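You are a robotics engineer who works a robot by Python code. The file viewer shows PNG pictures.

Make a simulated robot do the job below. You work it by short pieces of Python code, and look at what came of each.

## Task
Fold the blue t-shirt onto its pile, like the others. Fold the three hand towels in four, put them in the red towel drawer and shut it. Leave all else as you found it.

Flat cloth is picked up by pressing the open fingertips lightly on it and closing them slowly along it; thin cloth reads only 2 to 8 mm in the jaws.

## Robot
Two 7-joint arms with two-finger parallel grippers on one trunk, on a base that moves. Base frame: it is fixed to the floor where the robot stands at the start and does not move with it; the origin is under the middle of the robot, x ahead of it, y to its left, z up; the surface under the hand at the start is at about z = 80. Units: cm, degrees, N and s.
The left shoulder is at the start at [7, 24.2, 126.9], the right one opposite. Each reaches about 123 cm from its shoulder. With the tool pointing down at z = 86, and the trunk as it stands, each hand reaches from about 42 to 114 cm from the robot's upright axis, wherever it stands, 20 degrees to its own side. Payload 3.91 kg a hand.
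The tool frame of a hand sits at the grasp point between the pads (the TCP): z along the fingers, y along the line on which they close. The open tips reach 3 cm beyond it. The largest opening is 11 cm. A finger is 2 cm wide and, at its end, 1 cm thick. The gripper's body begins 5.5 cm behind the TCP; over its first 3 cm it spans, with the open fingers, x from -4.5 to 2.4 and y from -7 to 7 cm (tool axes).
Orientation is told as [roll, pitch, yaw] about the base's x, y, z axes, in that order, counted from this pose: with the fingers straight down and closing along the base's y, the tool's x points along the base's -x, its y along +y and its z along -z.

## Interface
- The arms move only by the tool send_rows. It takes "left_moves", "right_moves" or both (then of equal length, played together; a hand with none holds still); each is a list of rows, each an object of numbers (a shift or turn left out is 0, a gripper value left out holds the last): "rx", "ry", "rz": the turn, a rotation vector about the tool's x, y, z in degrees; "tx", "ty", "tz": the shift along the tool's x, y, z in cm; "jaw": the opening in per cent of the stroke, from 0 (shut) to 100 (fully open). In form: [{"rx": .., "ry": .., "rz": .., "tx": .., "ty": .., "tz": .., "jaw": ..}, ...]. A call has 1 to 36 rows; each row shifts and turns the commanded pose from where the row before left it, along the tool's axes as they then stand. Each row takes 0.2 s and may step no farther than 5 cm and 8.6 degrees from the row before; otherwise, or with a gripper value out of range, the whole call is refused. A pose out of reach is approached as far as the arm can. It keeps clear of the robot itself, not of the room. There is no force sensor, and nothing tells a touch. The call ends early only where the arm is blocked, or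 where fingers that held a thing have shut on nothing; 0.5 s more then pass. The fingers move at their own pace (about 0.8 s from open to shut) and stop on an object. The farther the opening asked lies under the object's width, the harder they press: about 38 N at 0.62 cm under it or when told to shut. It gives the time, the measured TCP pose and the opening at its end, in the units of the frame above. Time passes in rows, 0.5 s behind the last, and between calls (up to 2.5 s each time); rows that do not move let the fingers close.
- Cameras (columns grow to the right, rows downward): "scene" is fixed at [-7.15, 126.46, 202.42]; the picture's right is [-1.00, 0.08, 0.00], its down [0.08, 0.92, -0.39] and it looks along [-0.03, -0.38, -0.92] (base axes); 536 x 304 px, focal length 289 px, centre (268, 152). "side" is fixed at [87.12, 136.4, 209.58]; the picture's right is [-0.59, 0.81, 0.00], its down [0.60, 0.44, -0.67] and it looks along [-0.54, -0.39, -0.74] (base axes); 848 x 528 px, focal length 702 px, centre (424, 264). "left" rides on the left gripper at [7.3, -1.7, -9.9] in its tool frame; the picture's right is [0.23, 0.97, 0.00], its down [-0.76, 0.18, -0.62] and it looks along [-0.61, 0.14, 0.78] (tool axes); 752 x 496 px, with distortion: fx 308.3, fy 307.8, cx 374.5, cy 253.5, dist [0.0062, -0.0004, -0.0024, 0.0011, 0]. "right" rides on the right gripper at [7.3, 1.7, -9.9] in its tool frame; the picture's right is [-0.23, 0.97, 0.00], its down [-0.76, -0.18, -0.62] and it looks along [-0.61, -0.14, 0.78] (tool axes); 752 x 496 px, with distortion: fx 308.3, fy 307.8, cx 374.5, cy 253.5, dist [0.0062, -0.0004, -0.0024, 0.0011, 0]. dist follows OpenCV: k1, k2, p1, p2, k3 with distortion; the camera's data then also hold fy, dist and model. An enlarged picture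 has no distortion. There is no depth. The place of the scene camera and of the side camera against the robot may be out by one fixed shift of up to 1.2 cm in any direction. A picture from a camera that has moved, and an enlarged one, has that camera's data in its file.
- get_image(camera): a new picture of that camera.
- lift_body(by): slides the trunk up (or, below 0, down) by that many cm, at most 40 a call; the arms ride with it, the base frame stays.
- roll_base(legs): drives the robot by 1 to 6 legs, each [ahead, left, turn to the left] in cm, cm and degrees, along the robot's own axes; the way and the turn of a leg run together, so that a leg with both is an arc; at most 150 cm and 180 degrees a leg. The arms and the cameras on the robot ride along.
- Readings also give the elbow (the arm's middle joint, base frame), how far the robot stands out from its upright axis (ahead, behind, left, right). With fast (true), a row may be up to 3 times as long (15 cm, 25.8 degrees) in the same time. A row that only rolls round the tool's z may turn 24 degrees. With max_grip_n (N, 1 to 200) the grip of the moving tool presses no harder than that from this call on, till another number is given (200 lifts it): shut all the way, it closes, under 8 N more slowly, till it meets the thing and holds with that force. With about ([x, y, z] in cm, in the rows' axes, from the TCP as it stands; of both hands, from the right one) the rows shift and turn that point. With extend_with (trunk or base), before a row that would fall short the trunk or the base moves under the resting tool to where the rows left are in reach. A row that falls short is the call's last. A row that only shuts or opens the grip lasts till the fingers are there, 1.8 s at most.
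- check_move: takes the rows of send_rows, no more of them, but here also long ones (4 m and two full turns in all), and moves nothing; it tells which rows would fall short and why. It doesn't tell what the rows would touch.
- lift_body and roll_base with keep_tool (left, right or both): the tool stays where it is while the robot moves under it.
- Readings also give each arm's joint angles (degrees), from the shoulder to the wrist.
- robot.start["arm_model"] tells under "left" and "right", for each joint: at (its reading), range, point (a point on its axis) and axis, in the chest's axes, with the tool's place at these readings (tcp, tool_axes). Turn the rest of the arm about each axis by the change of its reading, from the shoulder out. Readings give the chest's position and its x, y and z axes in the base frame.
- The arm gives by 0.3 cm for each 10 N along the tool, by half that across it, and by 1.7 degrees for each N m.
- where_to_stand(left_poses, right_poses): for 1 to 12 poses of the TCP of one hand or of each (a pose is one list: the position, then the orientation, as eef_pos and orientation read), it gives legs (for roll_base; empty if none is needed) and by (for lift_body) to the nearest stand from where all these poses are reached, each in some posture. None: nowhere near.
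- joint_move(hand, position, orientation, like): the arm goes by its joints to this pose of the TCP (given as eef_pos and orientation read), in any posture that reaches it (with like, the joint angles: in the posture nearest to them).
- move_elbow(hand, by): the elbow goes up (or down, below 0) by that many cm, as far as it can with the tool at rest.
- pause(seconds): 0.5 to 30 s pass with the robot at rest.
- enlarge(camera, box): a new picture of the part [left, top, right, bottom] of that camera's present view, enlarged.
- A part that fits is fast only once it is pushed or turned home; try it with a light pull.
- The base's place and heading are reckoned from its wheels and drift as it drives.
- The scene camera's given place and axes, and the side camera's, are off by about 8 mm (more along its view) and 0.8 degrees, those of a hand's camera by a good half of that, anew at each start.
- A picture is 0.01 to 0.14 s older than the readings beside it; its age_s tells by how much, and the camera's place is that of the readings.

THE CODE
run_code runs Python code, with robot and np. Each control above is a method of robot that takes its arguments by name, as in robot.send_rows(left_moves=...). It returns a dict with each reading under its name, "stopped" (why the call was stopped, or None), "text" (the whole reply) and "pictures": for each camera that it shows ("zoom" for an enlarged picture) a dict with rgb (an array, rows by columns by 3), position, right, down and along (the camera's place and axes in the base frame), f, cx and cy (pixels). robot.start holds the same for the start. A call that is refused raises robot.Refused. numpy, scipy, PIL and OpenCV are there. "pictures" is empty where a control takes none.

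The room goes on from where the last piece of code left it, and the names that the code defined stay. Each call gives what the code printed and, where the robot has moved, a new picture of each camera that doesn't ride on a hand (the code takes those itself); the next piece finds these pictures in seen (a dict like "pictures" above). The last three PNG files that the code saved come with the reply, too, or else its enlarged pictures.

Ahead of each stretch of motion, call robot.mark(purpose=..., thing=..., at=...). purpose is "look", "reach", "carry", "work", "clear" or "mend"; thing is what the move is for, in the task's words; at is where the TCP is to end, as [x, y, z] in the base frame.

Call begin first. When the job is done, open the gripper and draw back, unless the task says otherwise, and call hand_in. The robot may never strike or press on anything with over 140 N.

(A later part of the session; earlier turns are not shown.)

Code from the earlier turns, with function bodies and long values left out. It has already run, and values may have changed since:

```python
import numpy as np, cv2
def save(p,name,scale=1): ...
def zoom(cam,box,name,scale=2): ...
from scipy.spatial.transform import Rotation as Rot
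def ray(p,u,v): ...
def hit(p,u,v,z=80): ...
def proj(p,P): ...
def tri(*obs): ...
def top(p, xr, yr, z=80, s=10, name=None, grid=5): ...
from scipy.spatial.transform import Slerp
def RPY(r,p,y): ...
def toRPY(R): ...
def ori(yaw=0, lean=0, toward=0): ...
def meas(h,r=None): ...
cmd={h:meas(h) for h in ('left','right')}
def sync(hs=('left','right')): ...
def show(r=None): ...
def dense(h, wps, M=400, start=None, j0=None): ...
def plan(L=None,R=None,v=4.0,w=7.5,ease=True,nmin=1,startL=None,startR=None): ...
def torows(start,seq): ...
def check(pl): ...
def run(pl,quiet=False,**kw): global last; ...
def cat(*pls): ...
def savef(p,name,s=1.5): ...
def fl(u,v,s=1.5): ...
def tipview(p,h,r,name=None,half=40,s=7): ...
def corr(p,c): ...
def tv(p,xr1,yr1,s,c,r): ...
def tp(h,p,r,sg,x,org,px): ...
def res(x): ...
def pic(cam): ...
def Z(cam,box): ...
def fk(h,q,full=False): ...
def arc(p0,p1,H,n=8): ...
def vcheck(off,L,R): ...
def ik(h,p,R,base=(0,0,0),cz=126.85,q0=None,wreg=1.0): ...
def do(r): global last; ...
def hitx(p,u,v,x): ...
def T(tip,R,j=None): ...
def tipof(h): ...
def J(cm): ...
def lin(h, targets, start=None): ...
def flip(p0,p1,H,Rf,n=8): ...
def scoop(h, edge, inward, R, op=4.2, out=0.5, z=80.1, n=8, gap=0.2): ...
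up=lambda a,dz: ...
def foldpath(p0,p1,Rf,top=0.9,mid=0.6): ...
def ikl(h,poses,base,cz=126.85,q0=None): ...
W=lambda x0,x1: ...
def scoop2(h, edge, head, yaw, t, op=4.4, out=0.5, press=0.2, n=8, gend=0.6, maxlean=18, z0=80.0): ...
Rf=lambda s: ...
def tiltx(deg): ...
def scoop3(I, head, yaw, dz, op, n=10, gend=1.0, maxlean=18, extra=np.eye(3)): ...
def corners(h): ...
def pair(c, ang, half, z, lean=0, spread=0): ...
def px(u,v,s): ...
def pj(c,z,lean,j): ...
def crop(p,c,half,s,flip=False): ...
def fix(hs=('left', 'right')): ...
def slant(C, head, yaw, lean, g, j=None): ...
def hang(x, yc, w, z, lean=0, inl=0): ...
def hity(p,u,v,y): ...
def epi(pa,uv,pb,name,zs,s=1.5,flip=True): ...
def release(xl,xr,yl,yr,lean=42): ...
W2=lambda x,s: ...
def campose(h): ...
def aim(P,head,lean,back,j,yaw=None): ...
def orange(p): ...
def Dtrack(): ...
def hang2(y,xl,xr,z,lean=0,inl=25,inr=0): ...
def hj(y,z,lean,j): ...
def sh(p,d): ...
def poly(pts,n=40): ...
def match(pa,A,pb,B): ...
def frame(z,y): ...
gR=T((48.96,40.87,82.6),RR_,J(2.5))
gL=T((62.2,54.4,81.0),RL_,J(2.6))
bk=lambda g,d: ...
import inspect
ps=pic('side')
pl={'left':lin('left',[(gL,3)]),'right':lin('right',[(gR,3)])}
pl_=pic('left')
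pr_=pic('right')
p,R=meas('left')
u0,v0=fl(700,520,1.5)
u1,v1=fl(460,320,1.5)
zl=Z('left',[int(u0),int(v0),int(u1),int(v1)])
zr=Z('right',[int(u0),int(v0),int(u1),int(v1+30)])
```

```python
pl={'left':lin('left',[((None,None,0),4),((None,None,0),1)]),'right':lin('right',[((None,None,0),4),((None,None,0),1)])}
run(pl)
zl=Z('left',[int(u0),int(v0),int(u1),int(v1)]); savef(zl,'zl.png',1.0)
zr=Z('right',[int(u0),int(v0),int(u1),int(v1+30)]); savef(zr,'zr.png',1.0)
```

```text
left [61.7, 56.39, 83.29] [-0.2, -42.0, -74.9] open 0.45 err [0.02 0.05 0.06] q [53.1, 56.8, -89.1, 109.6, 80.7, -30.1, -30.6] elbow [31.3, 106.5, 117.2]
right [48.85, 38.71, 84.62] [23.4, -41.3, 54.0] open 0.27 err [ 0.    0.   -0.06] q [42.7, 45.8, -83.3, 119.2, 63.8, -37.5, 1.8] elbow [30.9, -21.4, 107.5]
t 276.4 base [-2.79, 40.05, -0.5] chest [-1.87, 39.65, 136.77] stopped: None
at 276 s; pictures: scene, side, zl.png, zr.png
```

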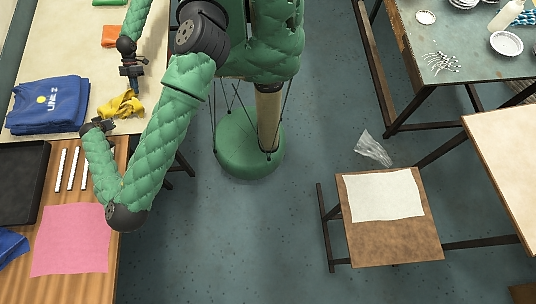

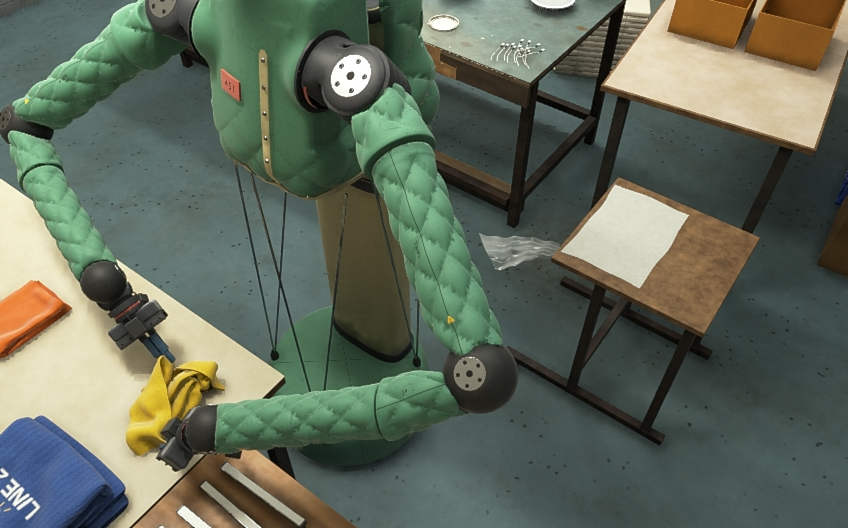

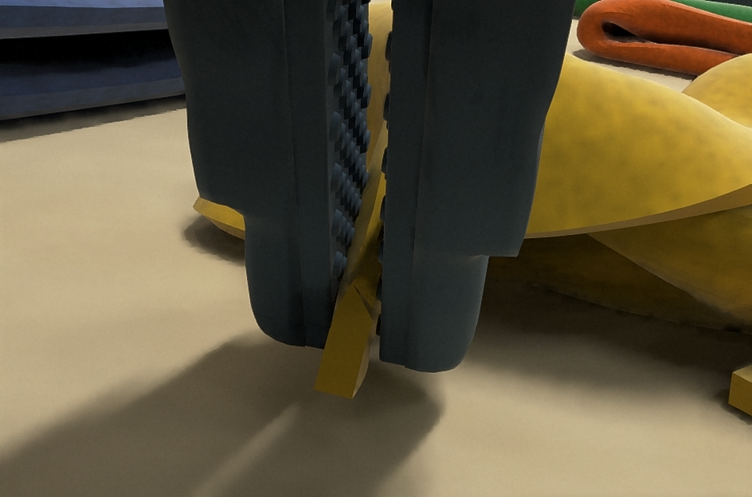

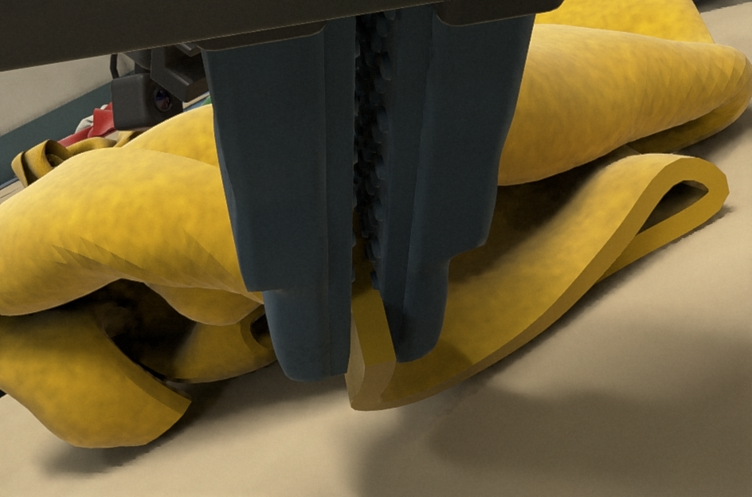

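```python
hl,hr=hang(47,38,22.5,120,0,8)
def mid(h,tip,Rend,a):
    R=Slerp([0,1],Rot.from_matrix([cmd[h][1],Rend]))(a).as_matrix(); return T(tip,R,0)
L=[mid('left',(60.5,54.5,92),hl[1],0.3),mid('left',(54,53,108),hl[1],0.75),(hl[0],hl[1],0)]
R=[mid('right',(49,38.5,93),hr[1],0.3),mid('right',(48.5,32,108),hr[1],0.75),(hr[0],hr[1],0)]
pl=plan(L=L,R=R,v=3.5)
print([round(float(np.linalg.norm((a[0]+3*a[1][:,2])-(b[0]+3*b[1][:,2]))),1) for a,b in zip(pl['left'],pl['right'])])
c=check(pl)
if 'every row' in c['text']:
    robot.mark(purpose='work',thing='yellow hand towel',at=[float(v) for v in hl[0]])
    run(pl)
    pl_=pic('left');pr_=pic('right')
    savef(pl_,'l.png');savef(pr_,'r.png')
```

```text
[19.1, 19.3, 19.5, 19.8, 20.1, 20.4, 20.8, 21.2, 21.7, 22.0, 22.2, 22.3, 22.5, 22.5]
14 rows; every row is in reach
left [46.91, 49.53, 123.0] [0.0, -7.8, -90.0] open 0.42 err [-0.09 -0.14  0.03] q [89.3, 49.4, -81.3, 139.4, 95.3, -87.9, 1.0] elbow [42.9, 101.8, 137.0]
right [46.86, 26.26, 122.98] [-0.1, -8.1, 90.0] open 0.27 err [-0.14 -0.07  0.01] q [83.7, 51.4, -75.2, 139.6, 94.8, -91.2, -2.8] elbow [39.6, -25.4, 133.8]
t 280.4 base [-2.79, 40.04, -0.5] chest [-1.77, 39.5, 136.84] stopped: None
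at 282 s; pictures: scene, side, l.png, r.png
```

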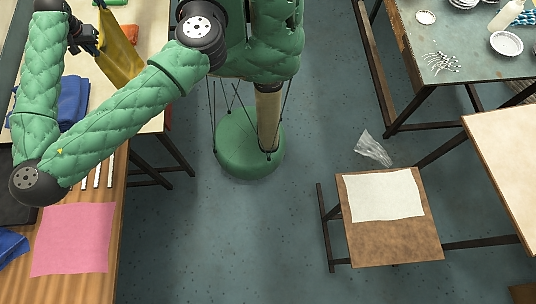

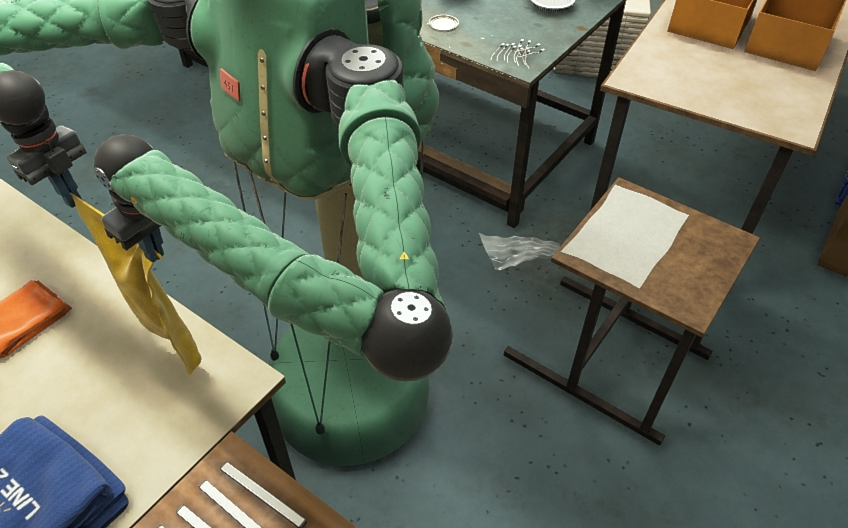

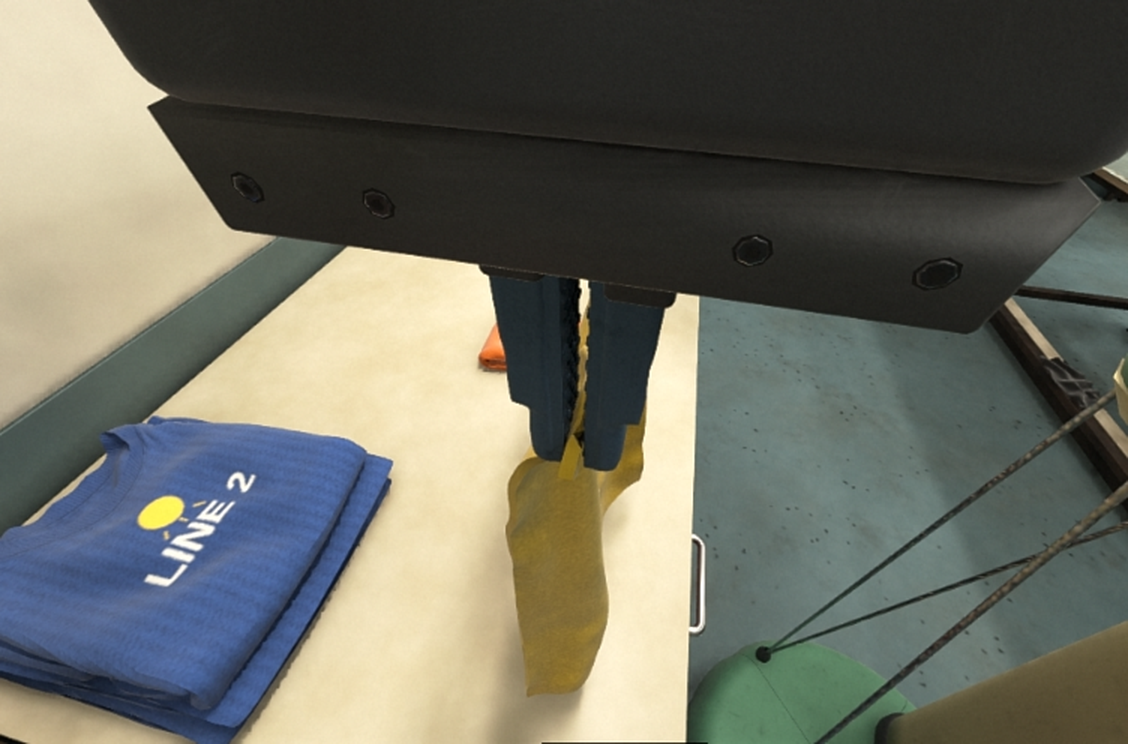

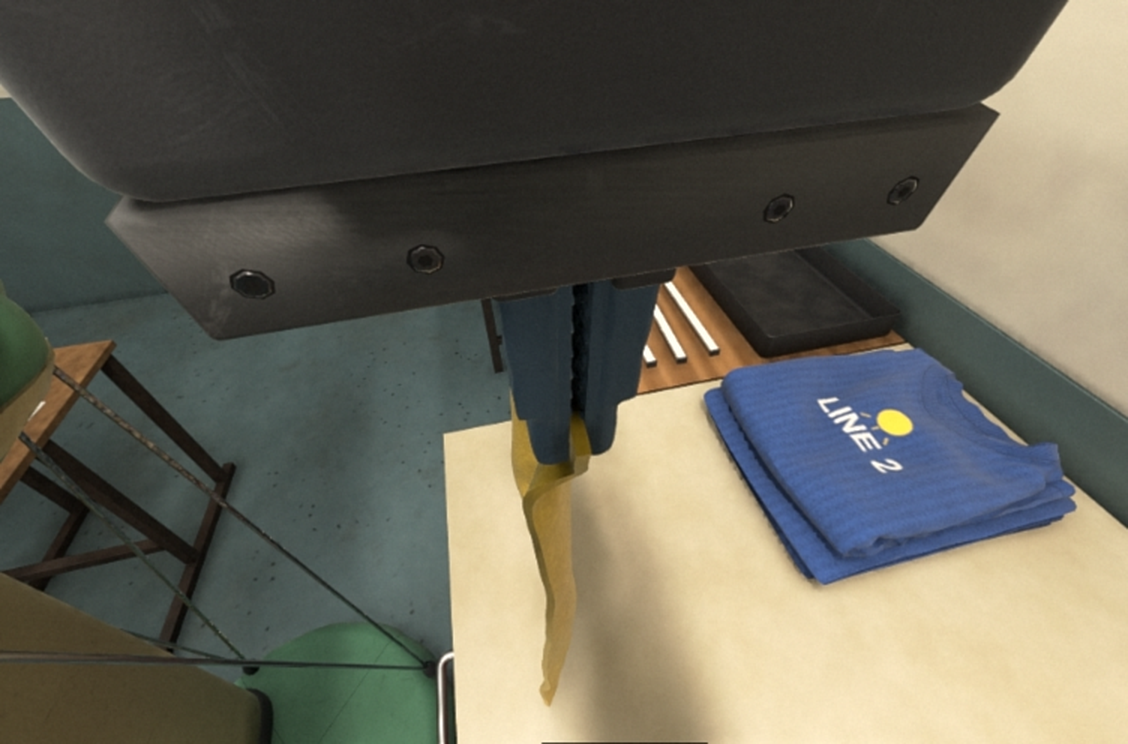

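```python
hand_l,hand_r=pl_,pr_
zs=Z('side',[20,150,300,400]); save(zs,'zs.png',1.3)
zc=Z('scene',[50,0,190,110]); save(zc,'zc.png',1.5)
zl=Z('left',[230,20,450,220]); savef(zl,'zl.png',1.3)
```

```text
at 286 s; pictures: zs.png, zc.png, zl.png
```

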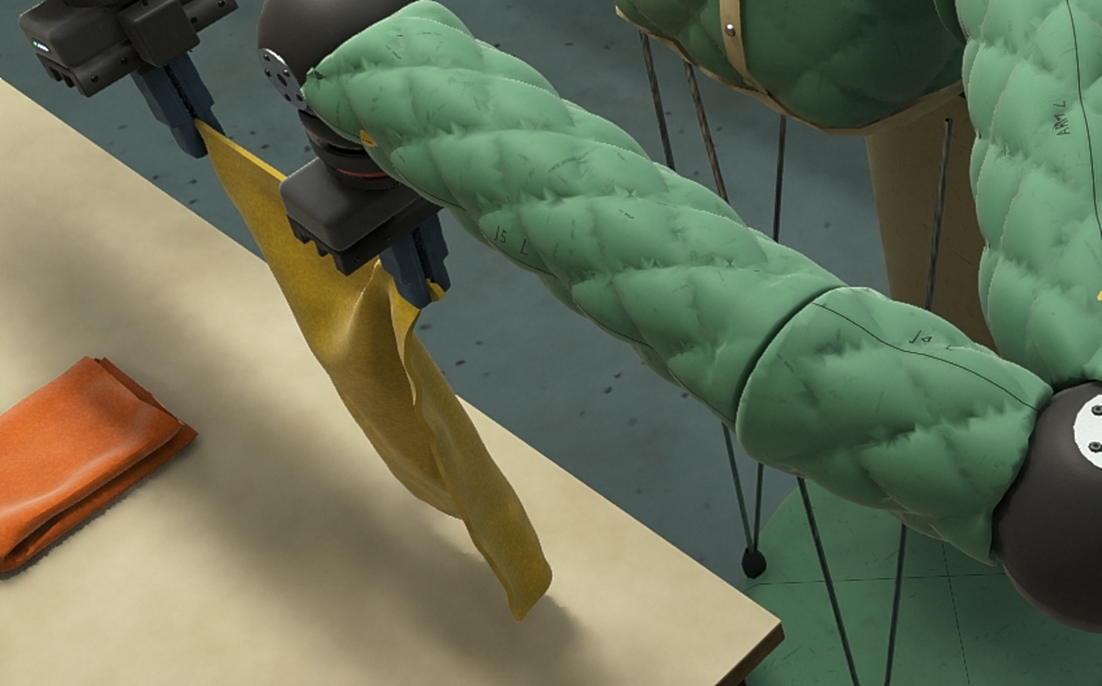

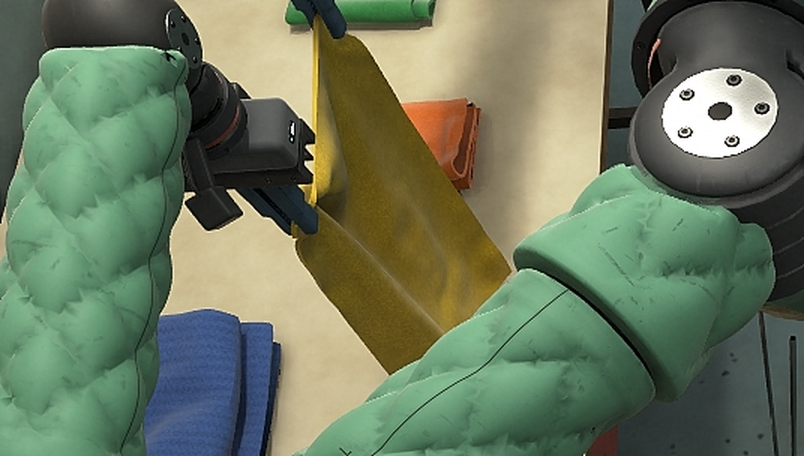

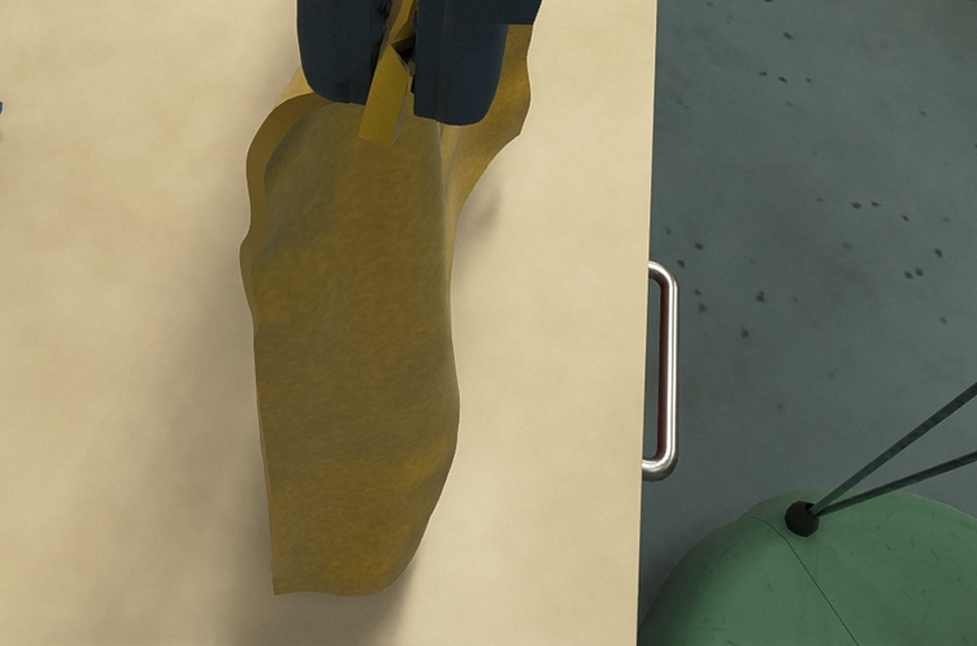

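```python
zl=Z('left',[250,50,330,160]); save(zl,'zl.png',1.3)
zr=Z('right',[420,0,500,110]); save(zr,'zr.png',1.3)
print(zl['rgb'].shape,zr['rgb'].shape); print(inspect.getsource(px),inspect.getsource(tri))
```

```text
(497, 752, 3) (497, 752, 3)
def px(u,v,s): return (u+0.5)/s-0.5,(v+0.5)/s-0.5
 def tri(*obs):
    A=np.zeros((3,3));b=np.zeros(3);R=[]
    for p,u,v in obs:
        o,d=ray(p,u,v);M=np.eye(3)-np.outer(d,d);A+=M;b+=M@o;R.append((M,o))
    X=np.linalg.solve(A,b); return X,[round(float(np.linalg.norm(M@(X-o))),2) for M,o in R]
at 286 s; pictures: zl.png, zr.png
```

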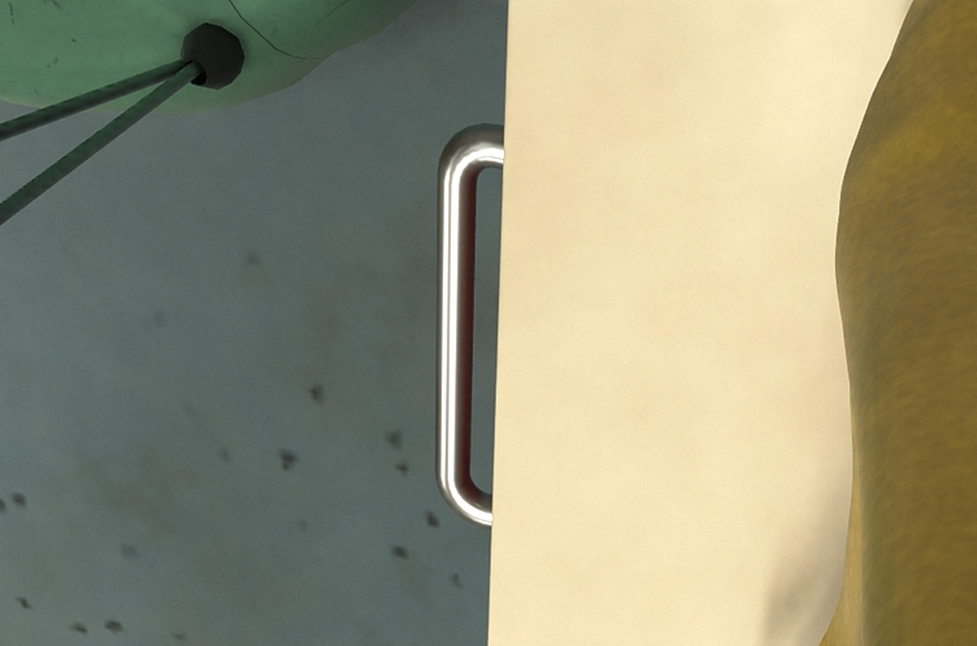

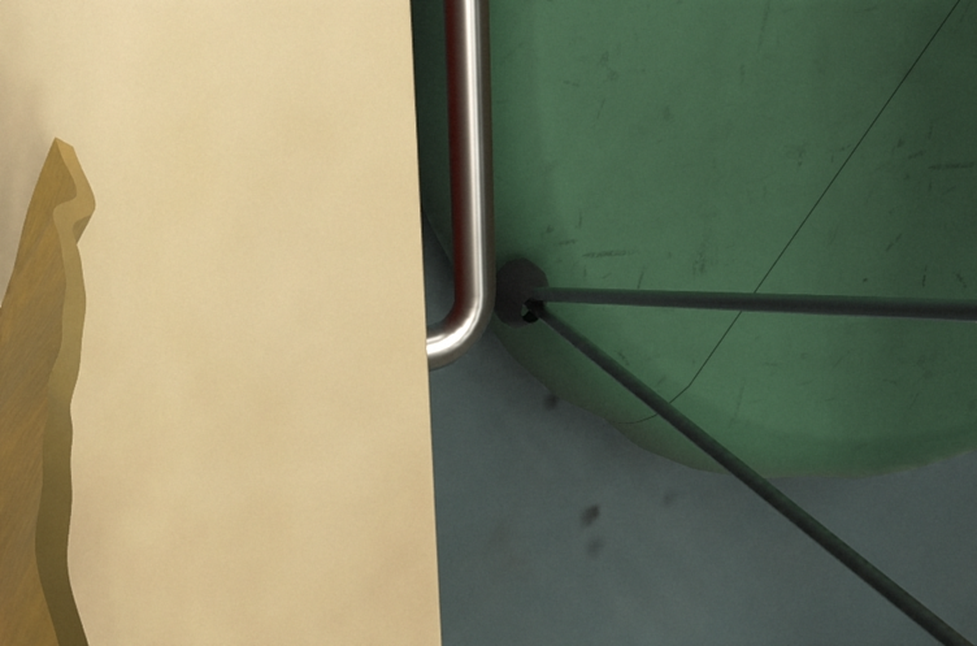

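```python
H1,e=tri((zl,*px(459,144,1.3)),(zr,*px(477,349,1.3))); print(H1,e)
H2=hit(zl,*px(453,508,1.3),H1[2]); print(H2)
print('bar dia',np.linalg.norm(hit(zl,*px(437,300,1.3),H1[2])-hit(zl,*px(473,300,1.3),H1[2])))
print('table edge',hit(zl,*px(500,200,1.3),80.05),hit(zr,*px(430,400,1.3),80.05))
# lower corners
print(hitx(pl_,*fl(528,695),47),hitx(pr_,*fl(548,706),47))
print(tri((pl_,*fl(528,695)),(zs,*px(521,622,1.3))))
print(tri((pr_,*fl(548,706)),(pl_,*fl(641,478))))
im=top(pl_,(30,110),(-30,70),80,9,'tl.png'); im=top(pr_,(30,110),(-10,70),80,9,'tr.png')
```

```text
[33.13 36.58 71.96] [0.07, 0.07]
[33.21 25.03 71.96]
bar dia 1.1376527520052813
table edge [35.93 38.35 80.05] [35.87 34.91 80.05]
[ 47.    54.69 114.31] [ 47.    -5.84 256.86]
(array([49.91, 49.2 , 84.6 ]), [0.2, 0.2])
(array([43.53, 26.53, 85.18]), [0.74, 0.74])
at 286 s; pictures: tl.png, tr.png
```

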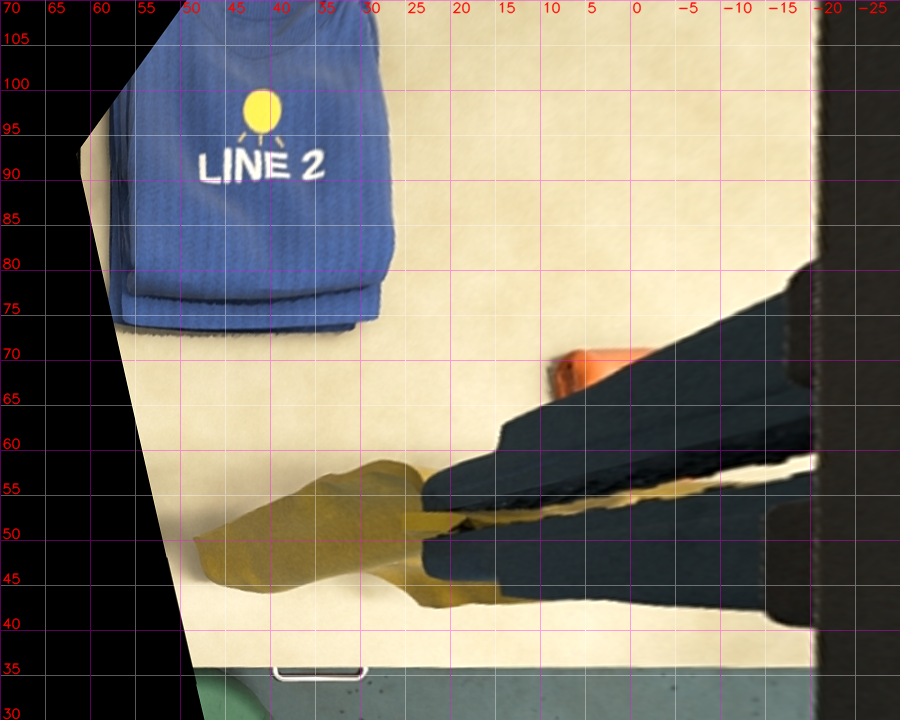

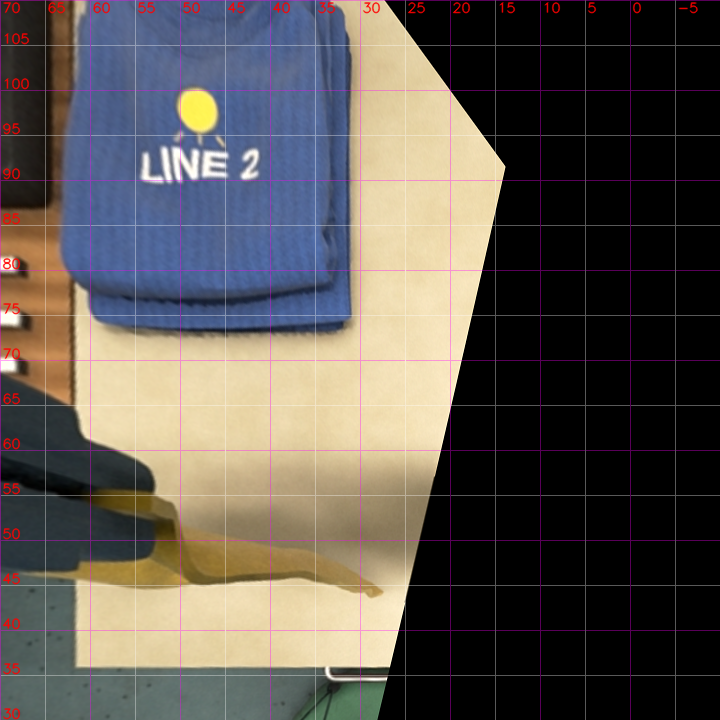

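```python
yc=36.5
W=[hang(42.5,37.3,23.8,117.5,0,5),hang(46,yc,24.2,112.5,-4,3),hang(58,yc,24.2,102,-10,0),hang(73.5,yc,24.2,95.5,0,0)]
pl=plan(L=[(a[0],a[1],0) for a,b in W],R=[(b[0],b[1],0) for a,b in W],v=3.0)
c=check(pl)
if 'every row' in c['text']:
    robot.mark(purpose='work',thing='yellow hand towel',at=[float(v) for v in W[-1][0][0]])
    run(pl)
    pl_=pic('left');pr_=pic('right')
    top(pl_,(35,80),(10,62),80.4,14,'tl.png'); top(pr_,(35,80),(10,62),80.4,14,'tr.png')
    zs=Z('side',[0,220,300,470]); save(zs,'zs.png',1.3)
```

```text
16 rows; every row is in reach
left [73.38, 48.43, 98.61] [-0.2, -0.2, -90.1] open 0.42 err [-0.12 -0.17  0.11] q [77.8, 36.6, -93.9, 101.3, 77.8, -80.7, -23.3] elbow [49.4, 92.3, 127.0]
right [73.23, 24.51, 98.55] [0.1, 0.0, 90.1] open 0.27 err [-0.27  0.11  0.05] q [73.4, 40.0, -88.0, 102.0, 75.3, -83.9, -28.4] elbow [45.3, -17.4, 124.5]
t 290.2 base [-2.8, 40.05, -0.5] chest [-1.42, 39.49, 136.82] stopped: None
at 290 s; pictures: scene, side, tl.png, tr.png, zs.png
```

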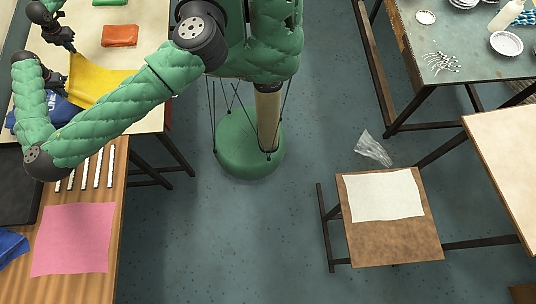

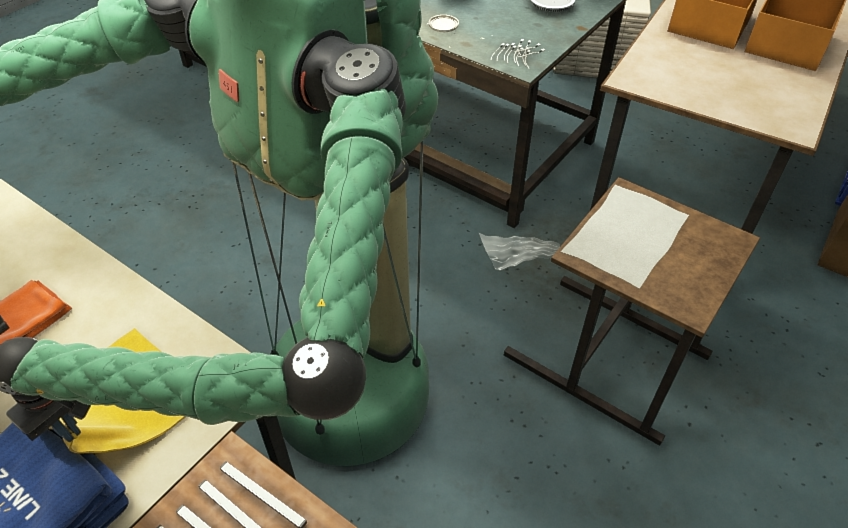

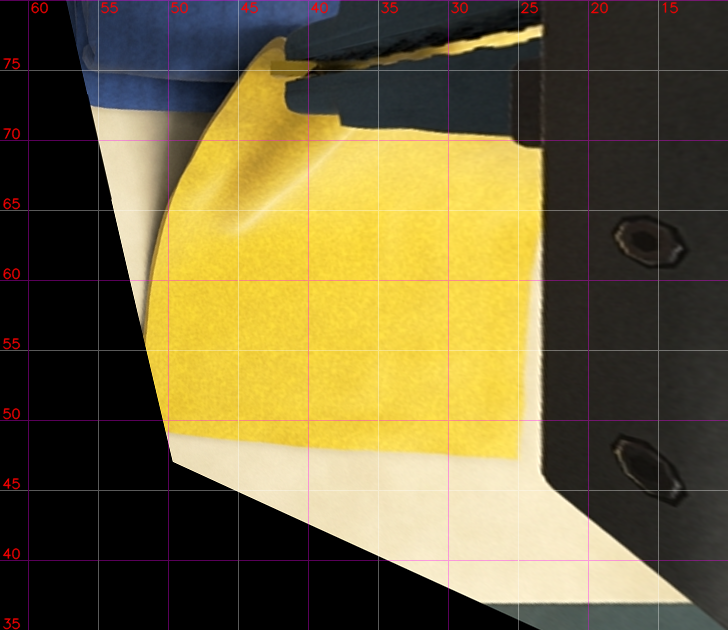

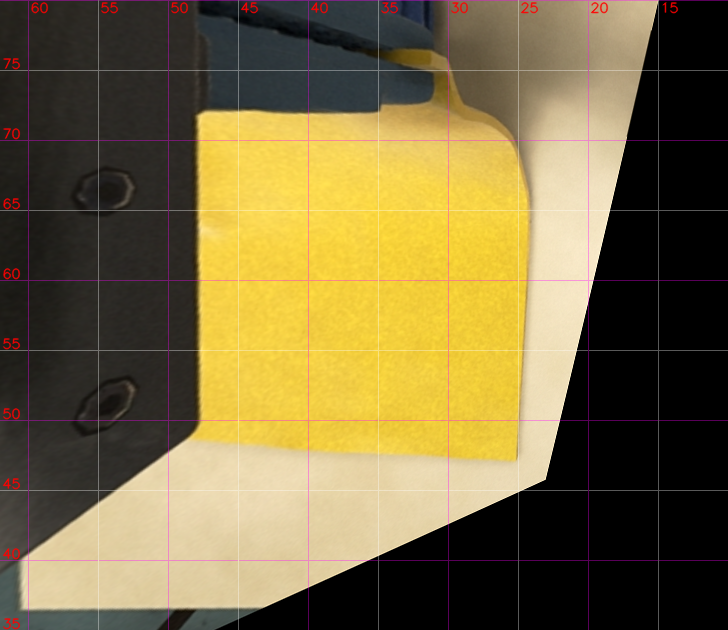

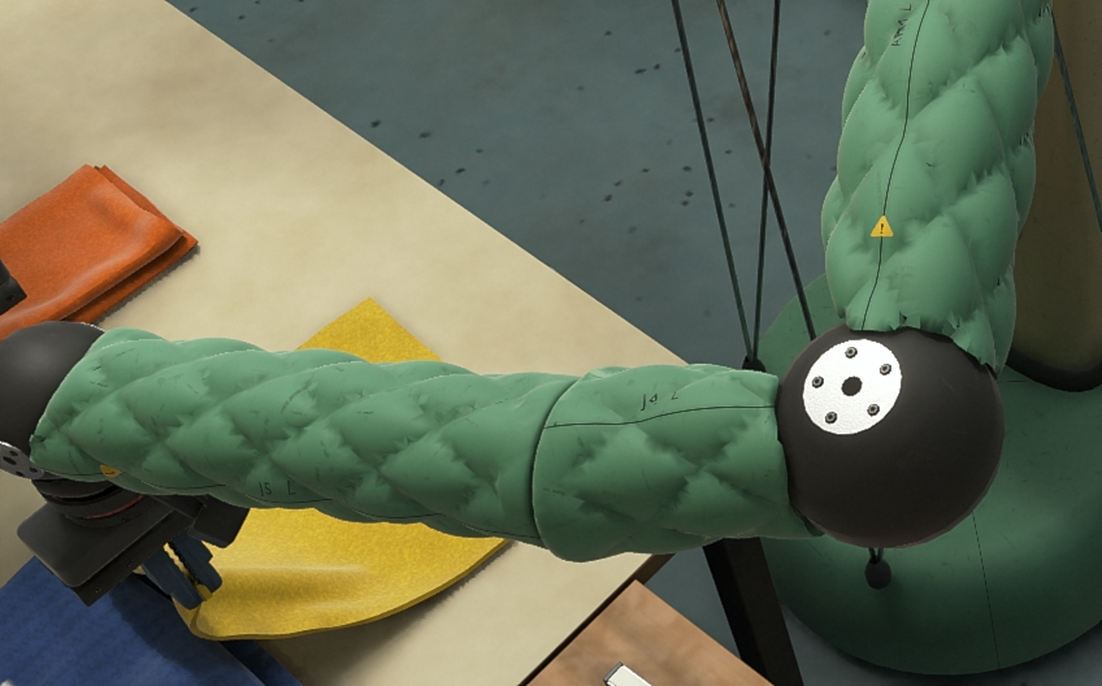

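```python
def pair(xl,yl,xr,yr,z,lean):
    A=Rot.from_euler('y',-lean,degrees=True).as_matrix()
    return T((xl,yl,z),A@ori(-90),0),T((xr,yr,z),A@ori(90),0)
W=[pair(67.5,49.2,66.5,25.0,96.3,12),pair(58.8,49.8,56.8,25.7,92,30),pair(53.6,50.2,51.2,26.1,85.5,42),pair(51.6,50.3,49.1,26.2,82.3,42)]
pl=plan(L=[a for a,b in W],R=[b for a,b in W],v=3.0)
c=check(pl)
if 'every row' in c['text']:
    robot.mark(purpose='work',thing='yellow hand towel',at=[float(v) for v in W[-1][0][0]])
    run(pl)
    pl_=pic('left');pr_=pic('right')
    savef(pl_,'l.png');savef(pr_,'r.png')
    zs=Z('side',[0,220,300,470]); save(zs,'zs.png',1.3)
```

```text
12 rows; every row is in reach
left [49.44, 50.2, 84.62] [41.9, -0.4, -90.7] open 0.45 err [-0.15 -0.1   0.09] q [59.8, 43.4, -112.0, 129.8, 1.9, -83.4, 16.0] elbow [40.2, 97.9, 114.8]
right [46.91, 26.28, 84.56] [-42.0, -0.2, 90.3] open 0.27 err [-0.18  0.08  0.03] q [51.9, 46.9, -105.4, 131.8, -2.0, -83.3, 10.0] elbow [33.7, -22.3, 111.7]
t 293.2 base [-2.79, 40.05, -0.5] chest [-1.92, 39.49, 136.84] stopped: None
at 293 s; pictures: scene, side, l.png, r.png, zs.png
```

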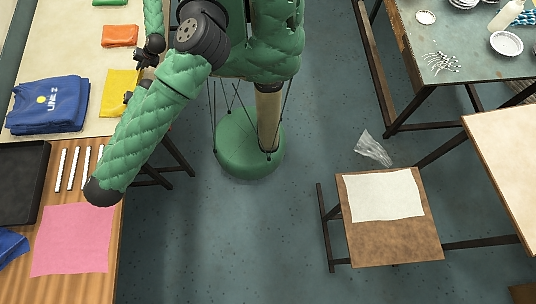

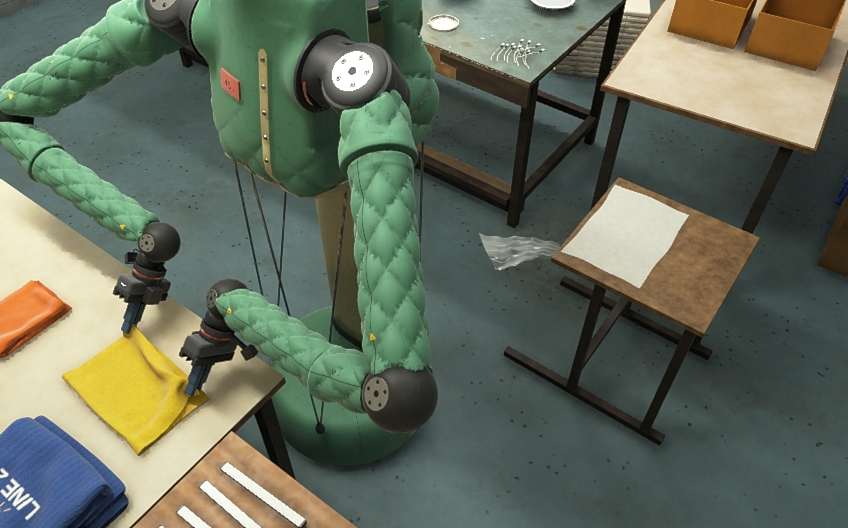

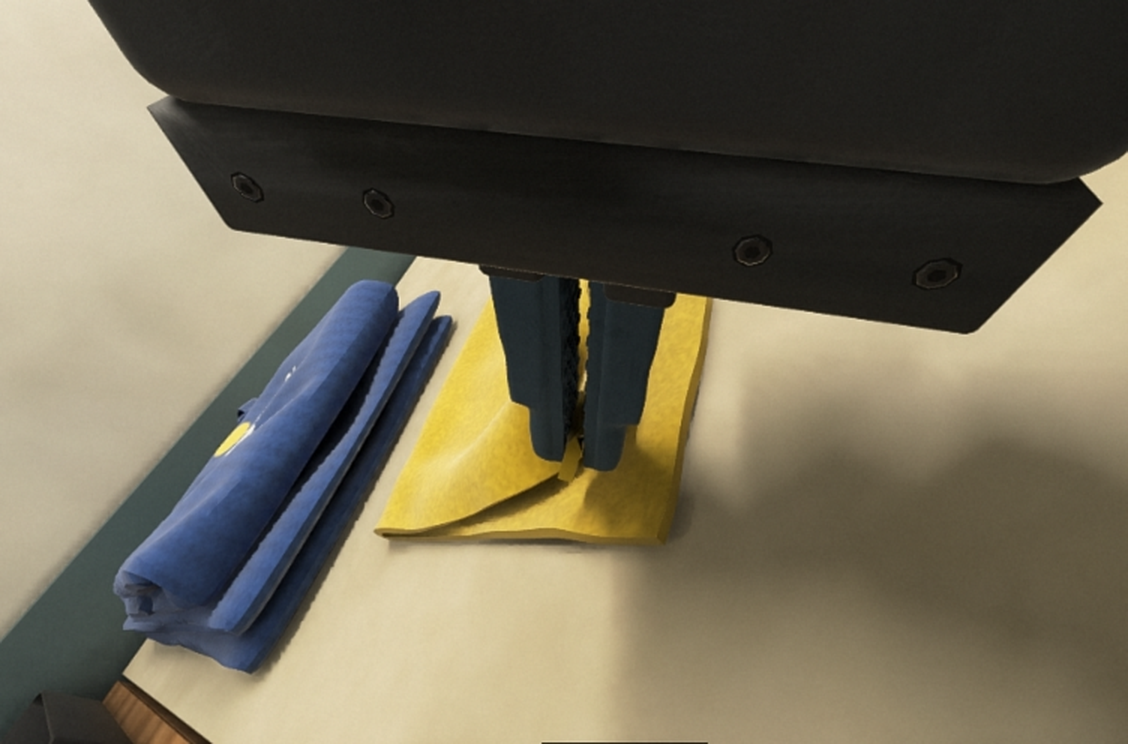

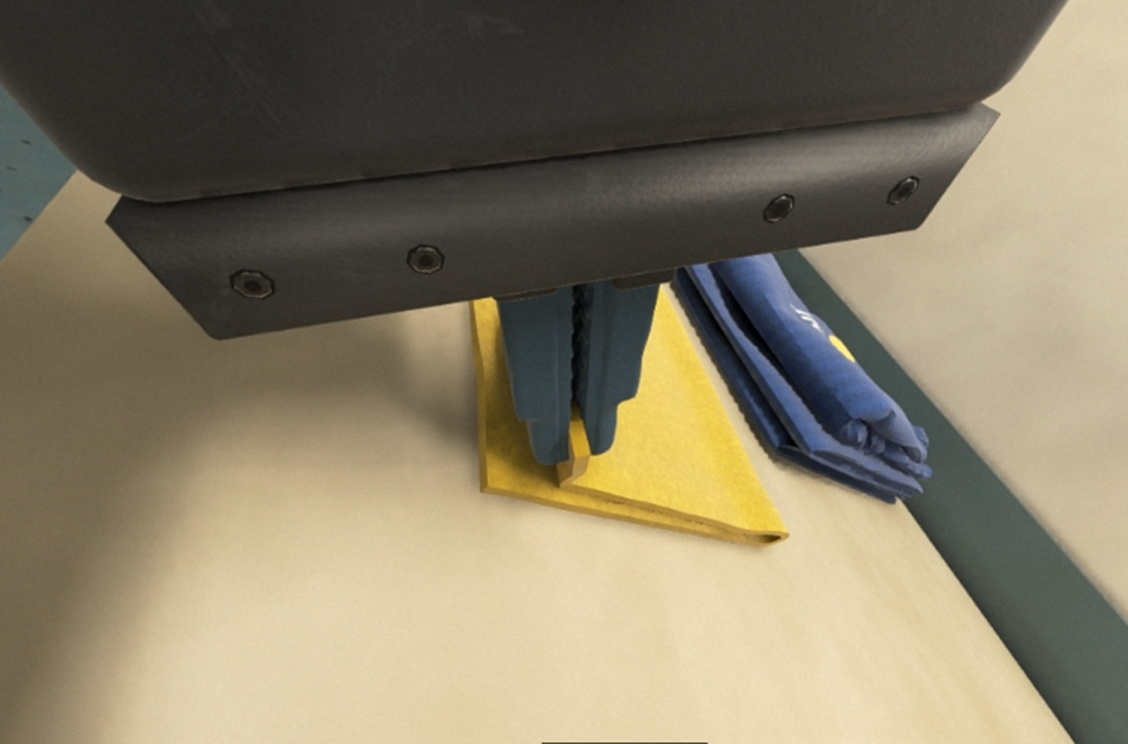

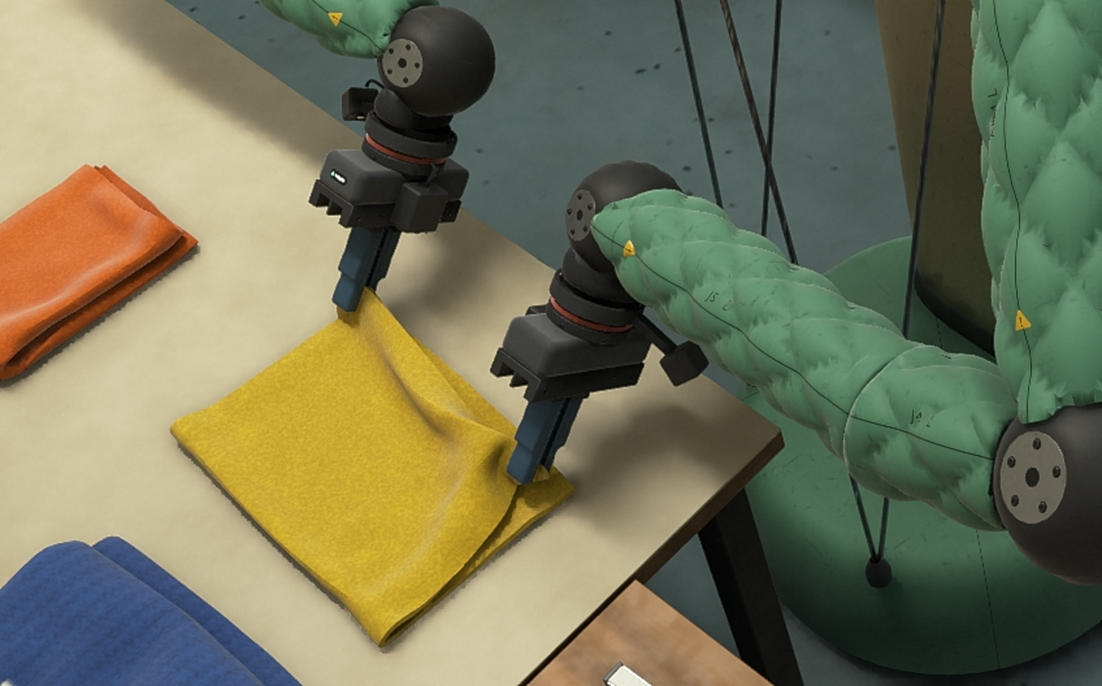

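```python
print('LL',hit(pl_,*fl(665,541),80.25),'fold L',hit(pl_,*fl(376,534),80.5))
print('LR',hit(pr_,*fl(482,490),80.25),'fold R',hit(pr_,*fl(788,537),80.5))
print(tipof('left'),tipof('right'))
zl=Z('left',[280,100,520,260]); savef(zl,'zl.png',1.4)
zr=Z('right',[220,100,460,260]); savef(zr,'zr.png',1.4)
top(zs,(40,75),(18,60),80.8,16,'ts.png')
```

```text
LL [49.35 52.54 80.25] fold L [67.46 51.03 80.5 ]
LR [46.89 25.15 80.25] fold R [67.62 24.85 80.5 ]
[51.44 50.16 82.39] [48.92 26.3  82.33]
at 293 s; pictures: zl.png, zr.png, ts.png
```

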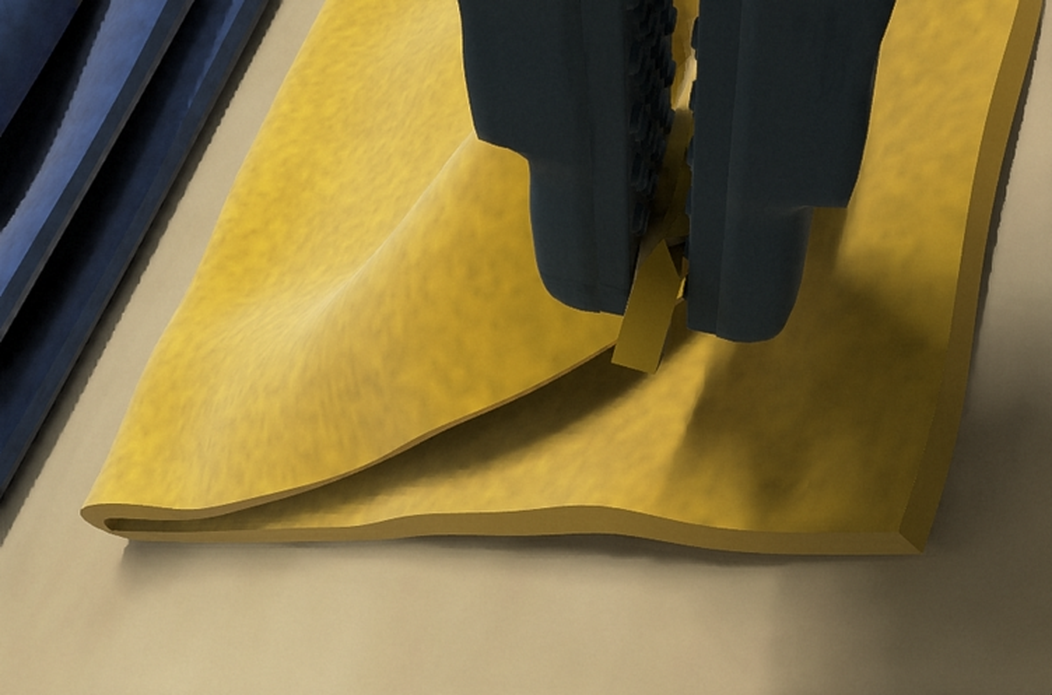

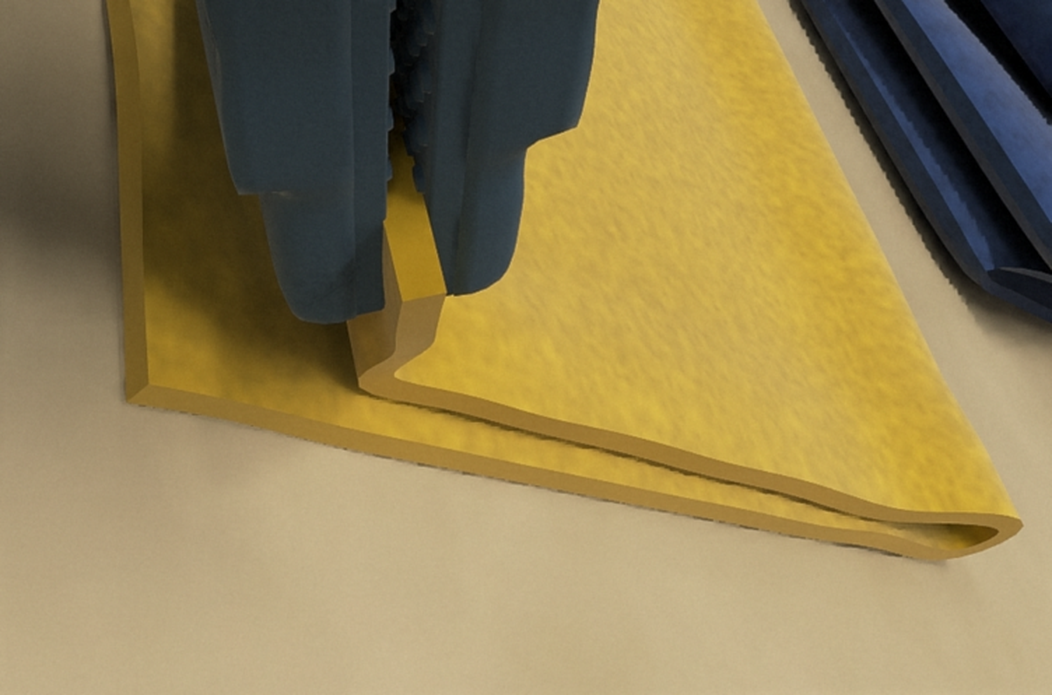

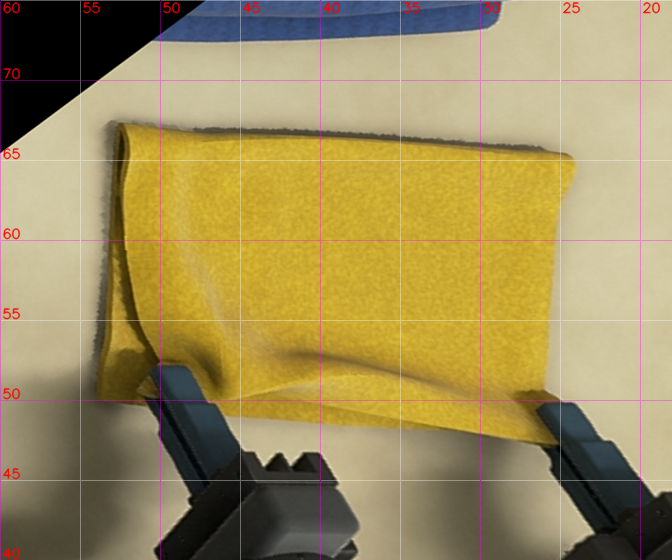

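```python
pl=release(51.1,48.9,51.3,26.2)
# go on upward, toward the second fold
c=check(pl)
robot.mark(purpose='clear',thing='yellow hand towel',at=[float(v) for v in pl['left'][-1][0]])
run(pl)
pl_=pic('left');pr_=pic('right')
savef(pl_,'l.png');savef(pr_,'r.png')
zs=Z('side',[0,220,300,470]); top(zs,(40,75),(18,60),80.8,16,'ts.png')
```

```text
7 rows; every row is in reach
left [45.49, 51.31, 85.88] [42.3, -0.1, -89.9] open 2.37 err [-0.1   0.01  0.05] q [58.6, 44.7, -113.5, 134.2, -0.9, -87.8, 17.2] elbow [39.0, 98.9, 114.3]
right [43.26, 26.13, 85.82] [-42.0, -0.1, 90.1] open 2.37 err [-0.13 -0.07 -0.01] q [50.1, 47.6, -106.0, 135.7, -4.3, -87.1, 10.3] elbow [32.5, -22.7, 110.9]
t 295.6 base [-2.79, 40.05, -0.5] chest [-1.99, 39.51, 136.77] stopped: None
at 296 s; pictures: scene, side, l.png, r.png, ts.png
```

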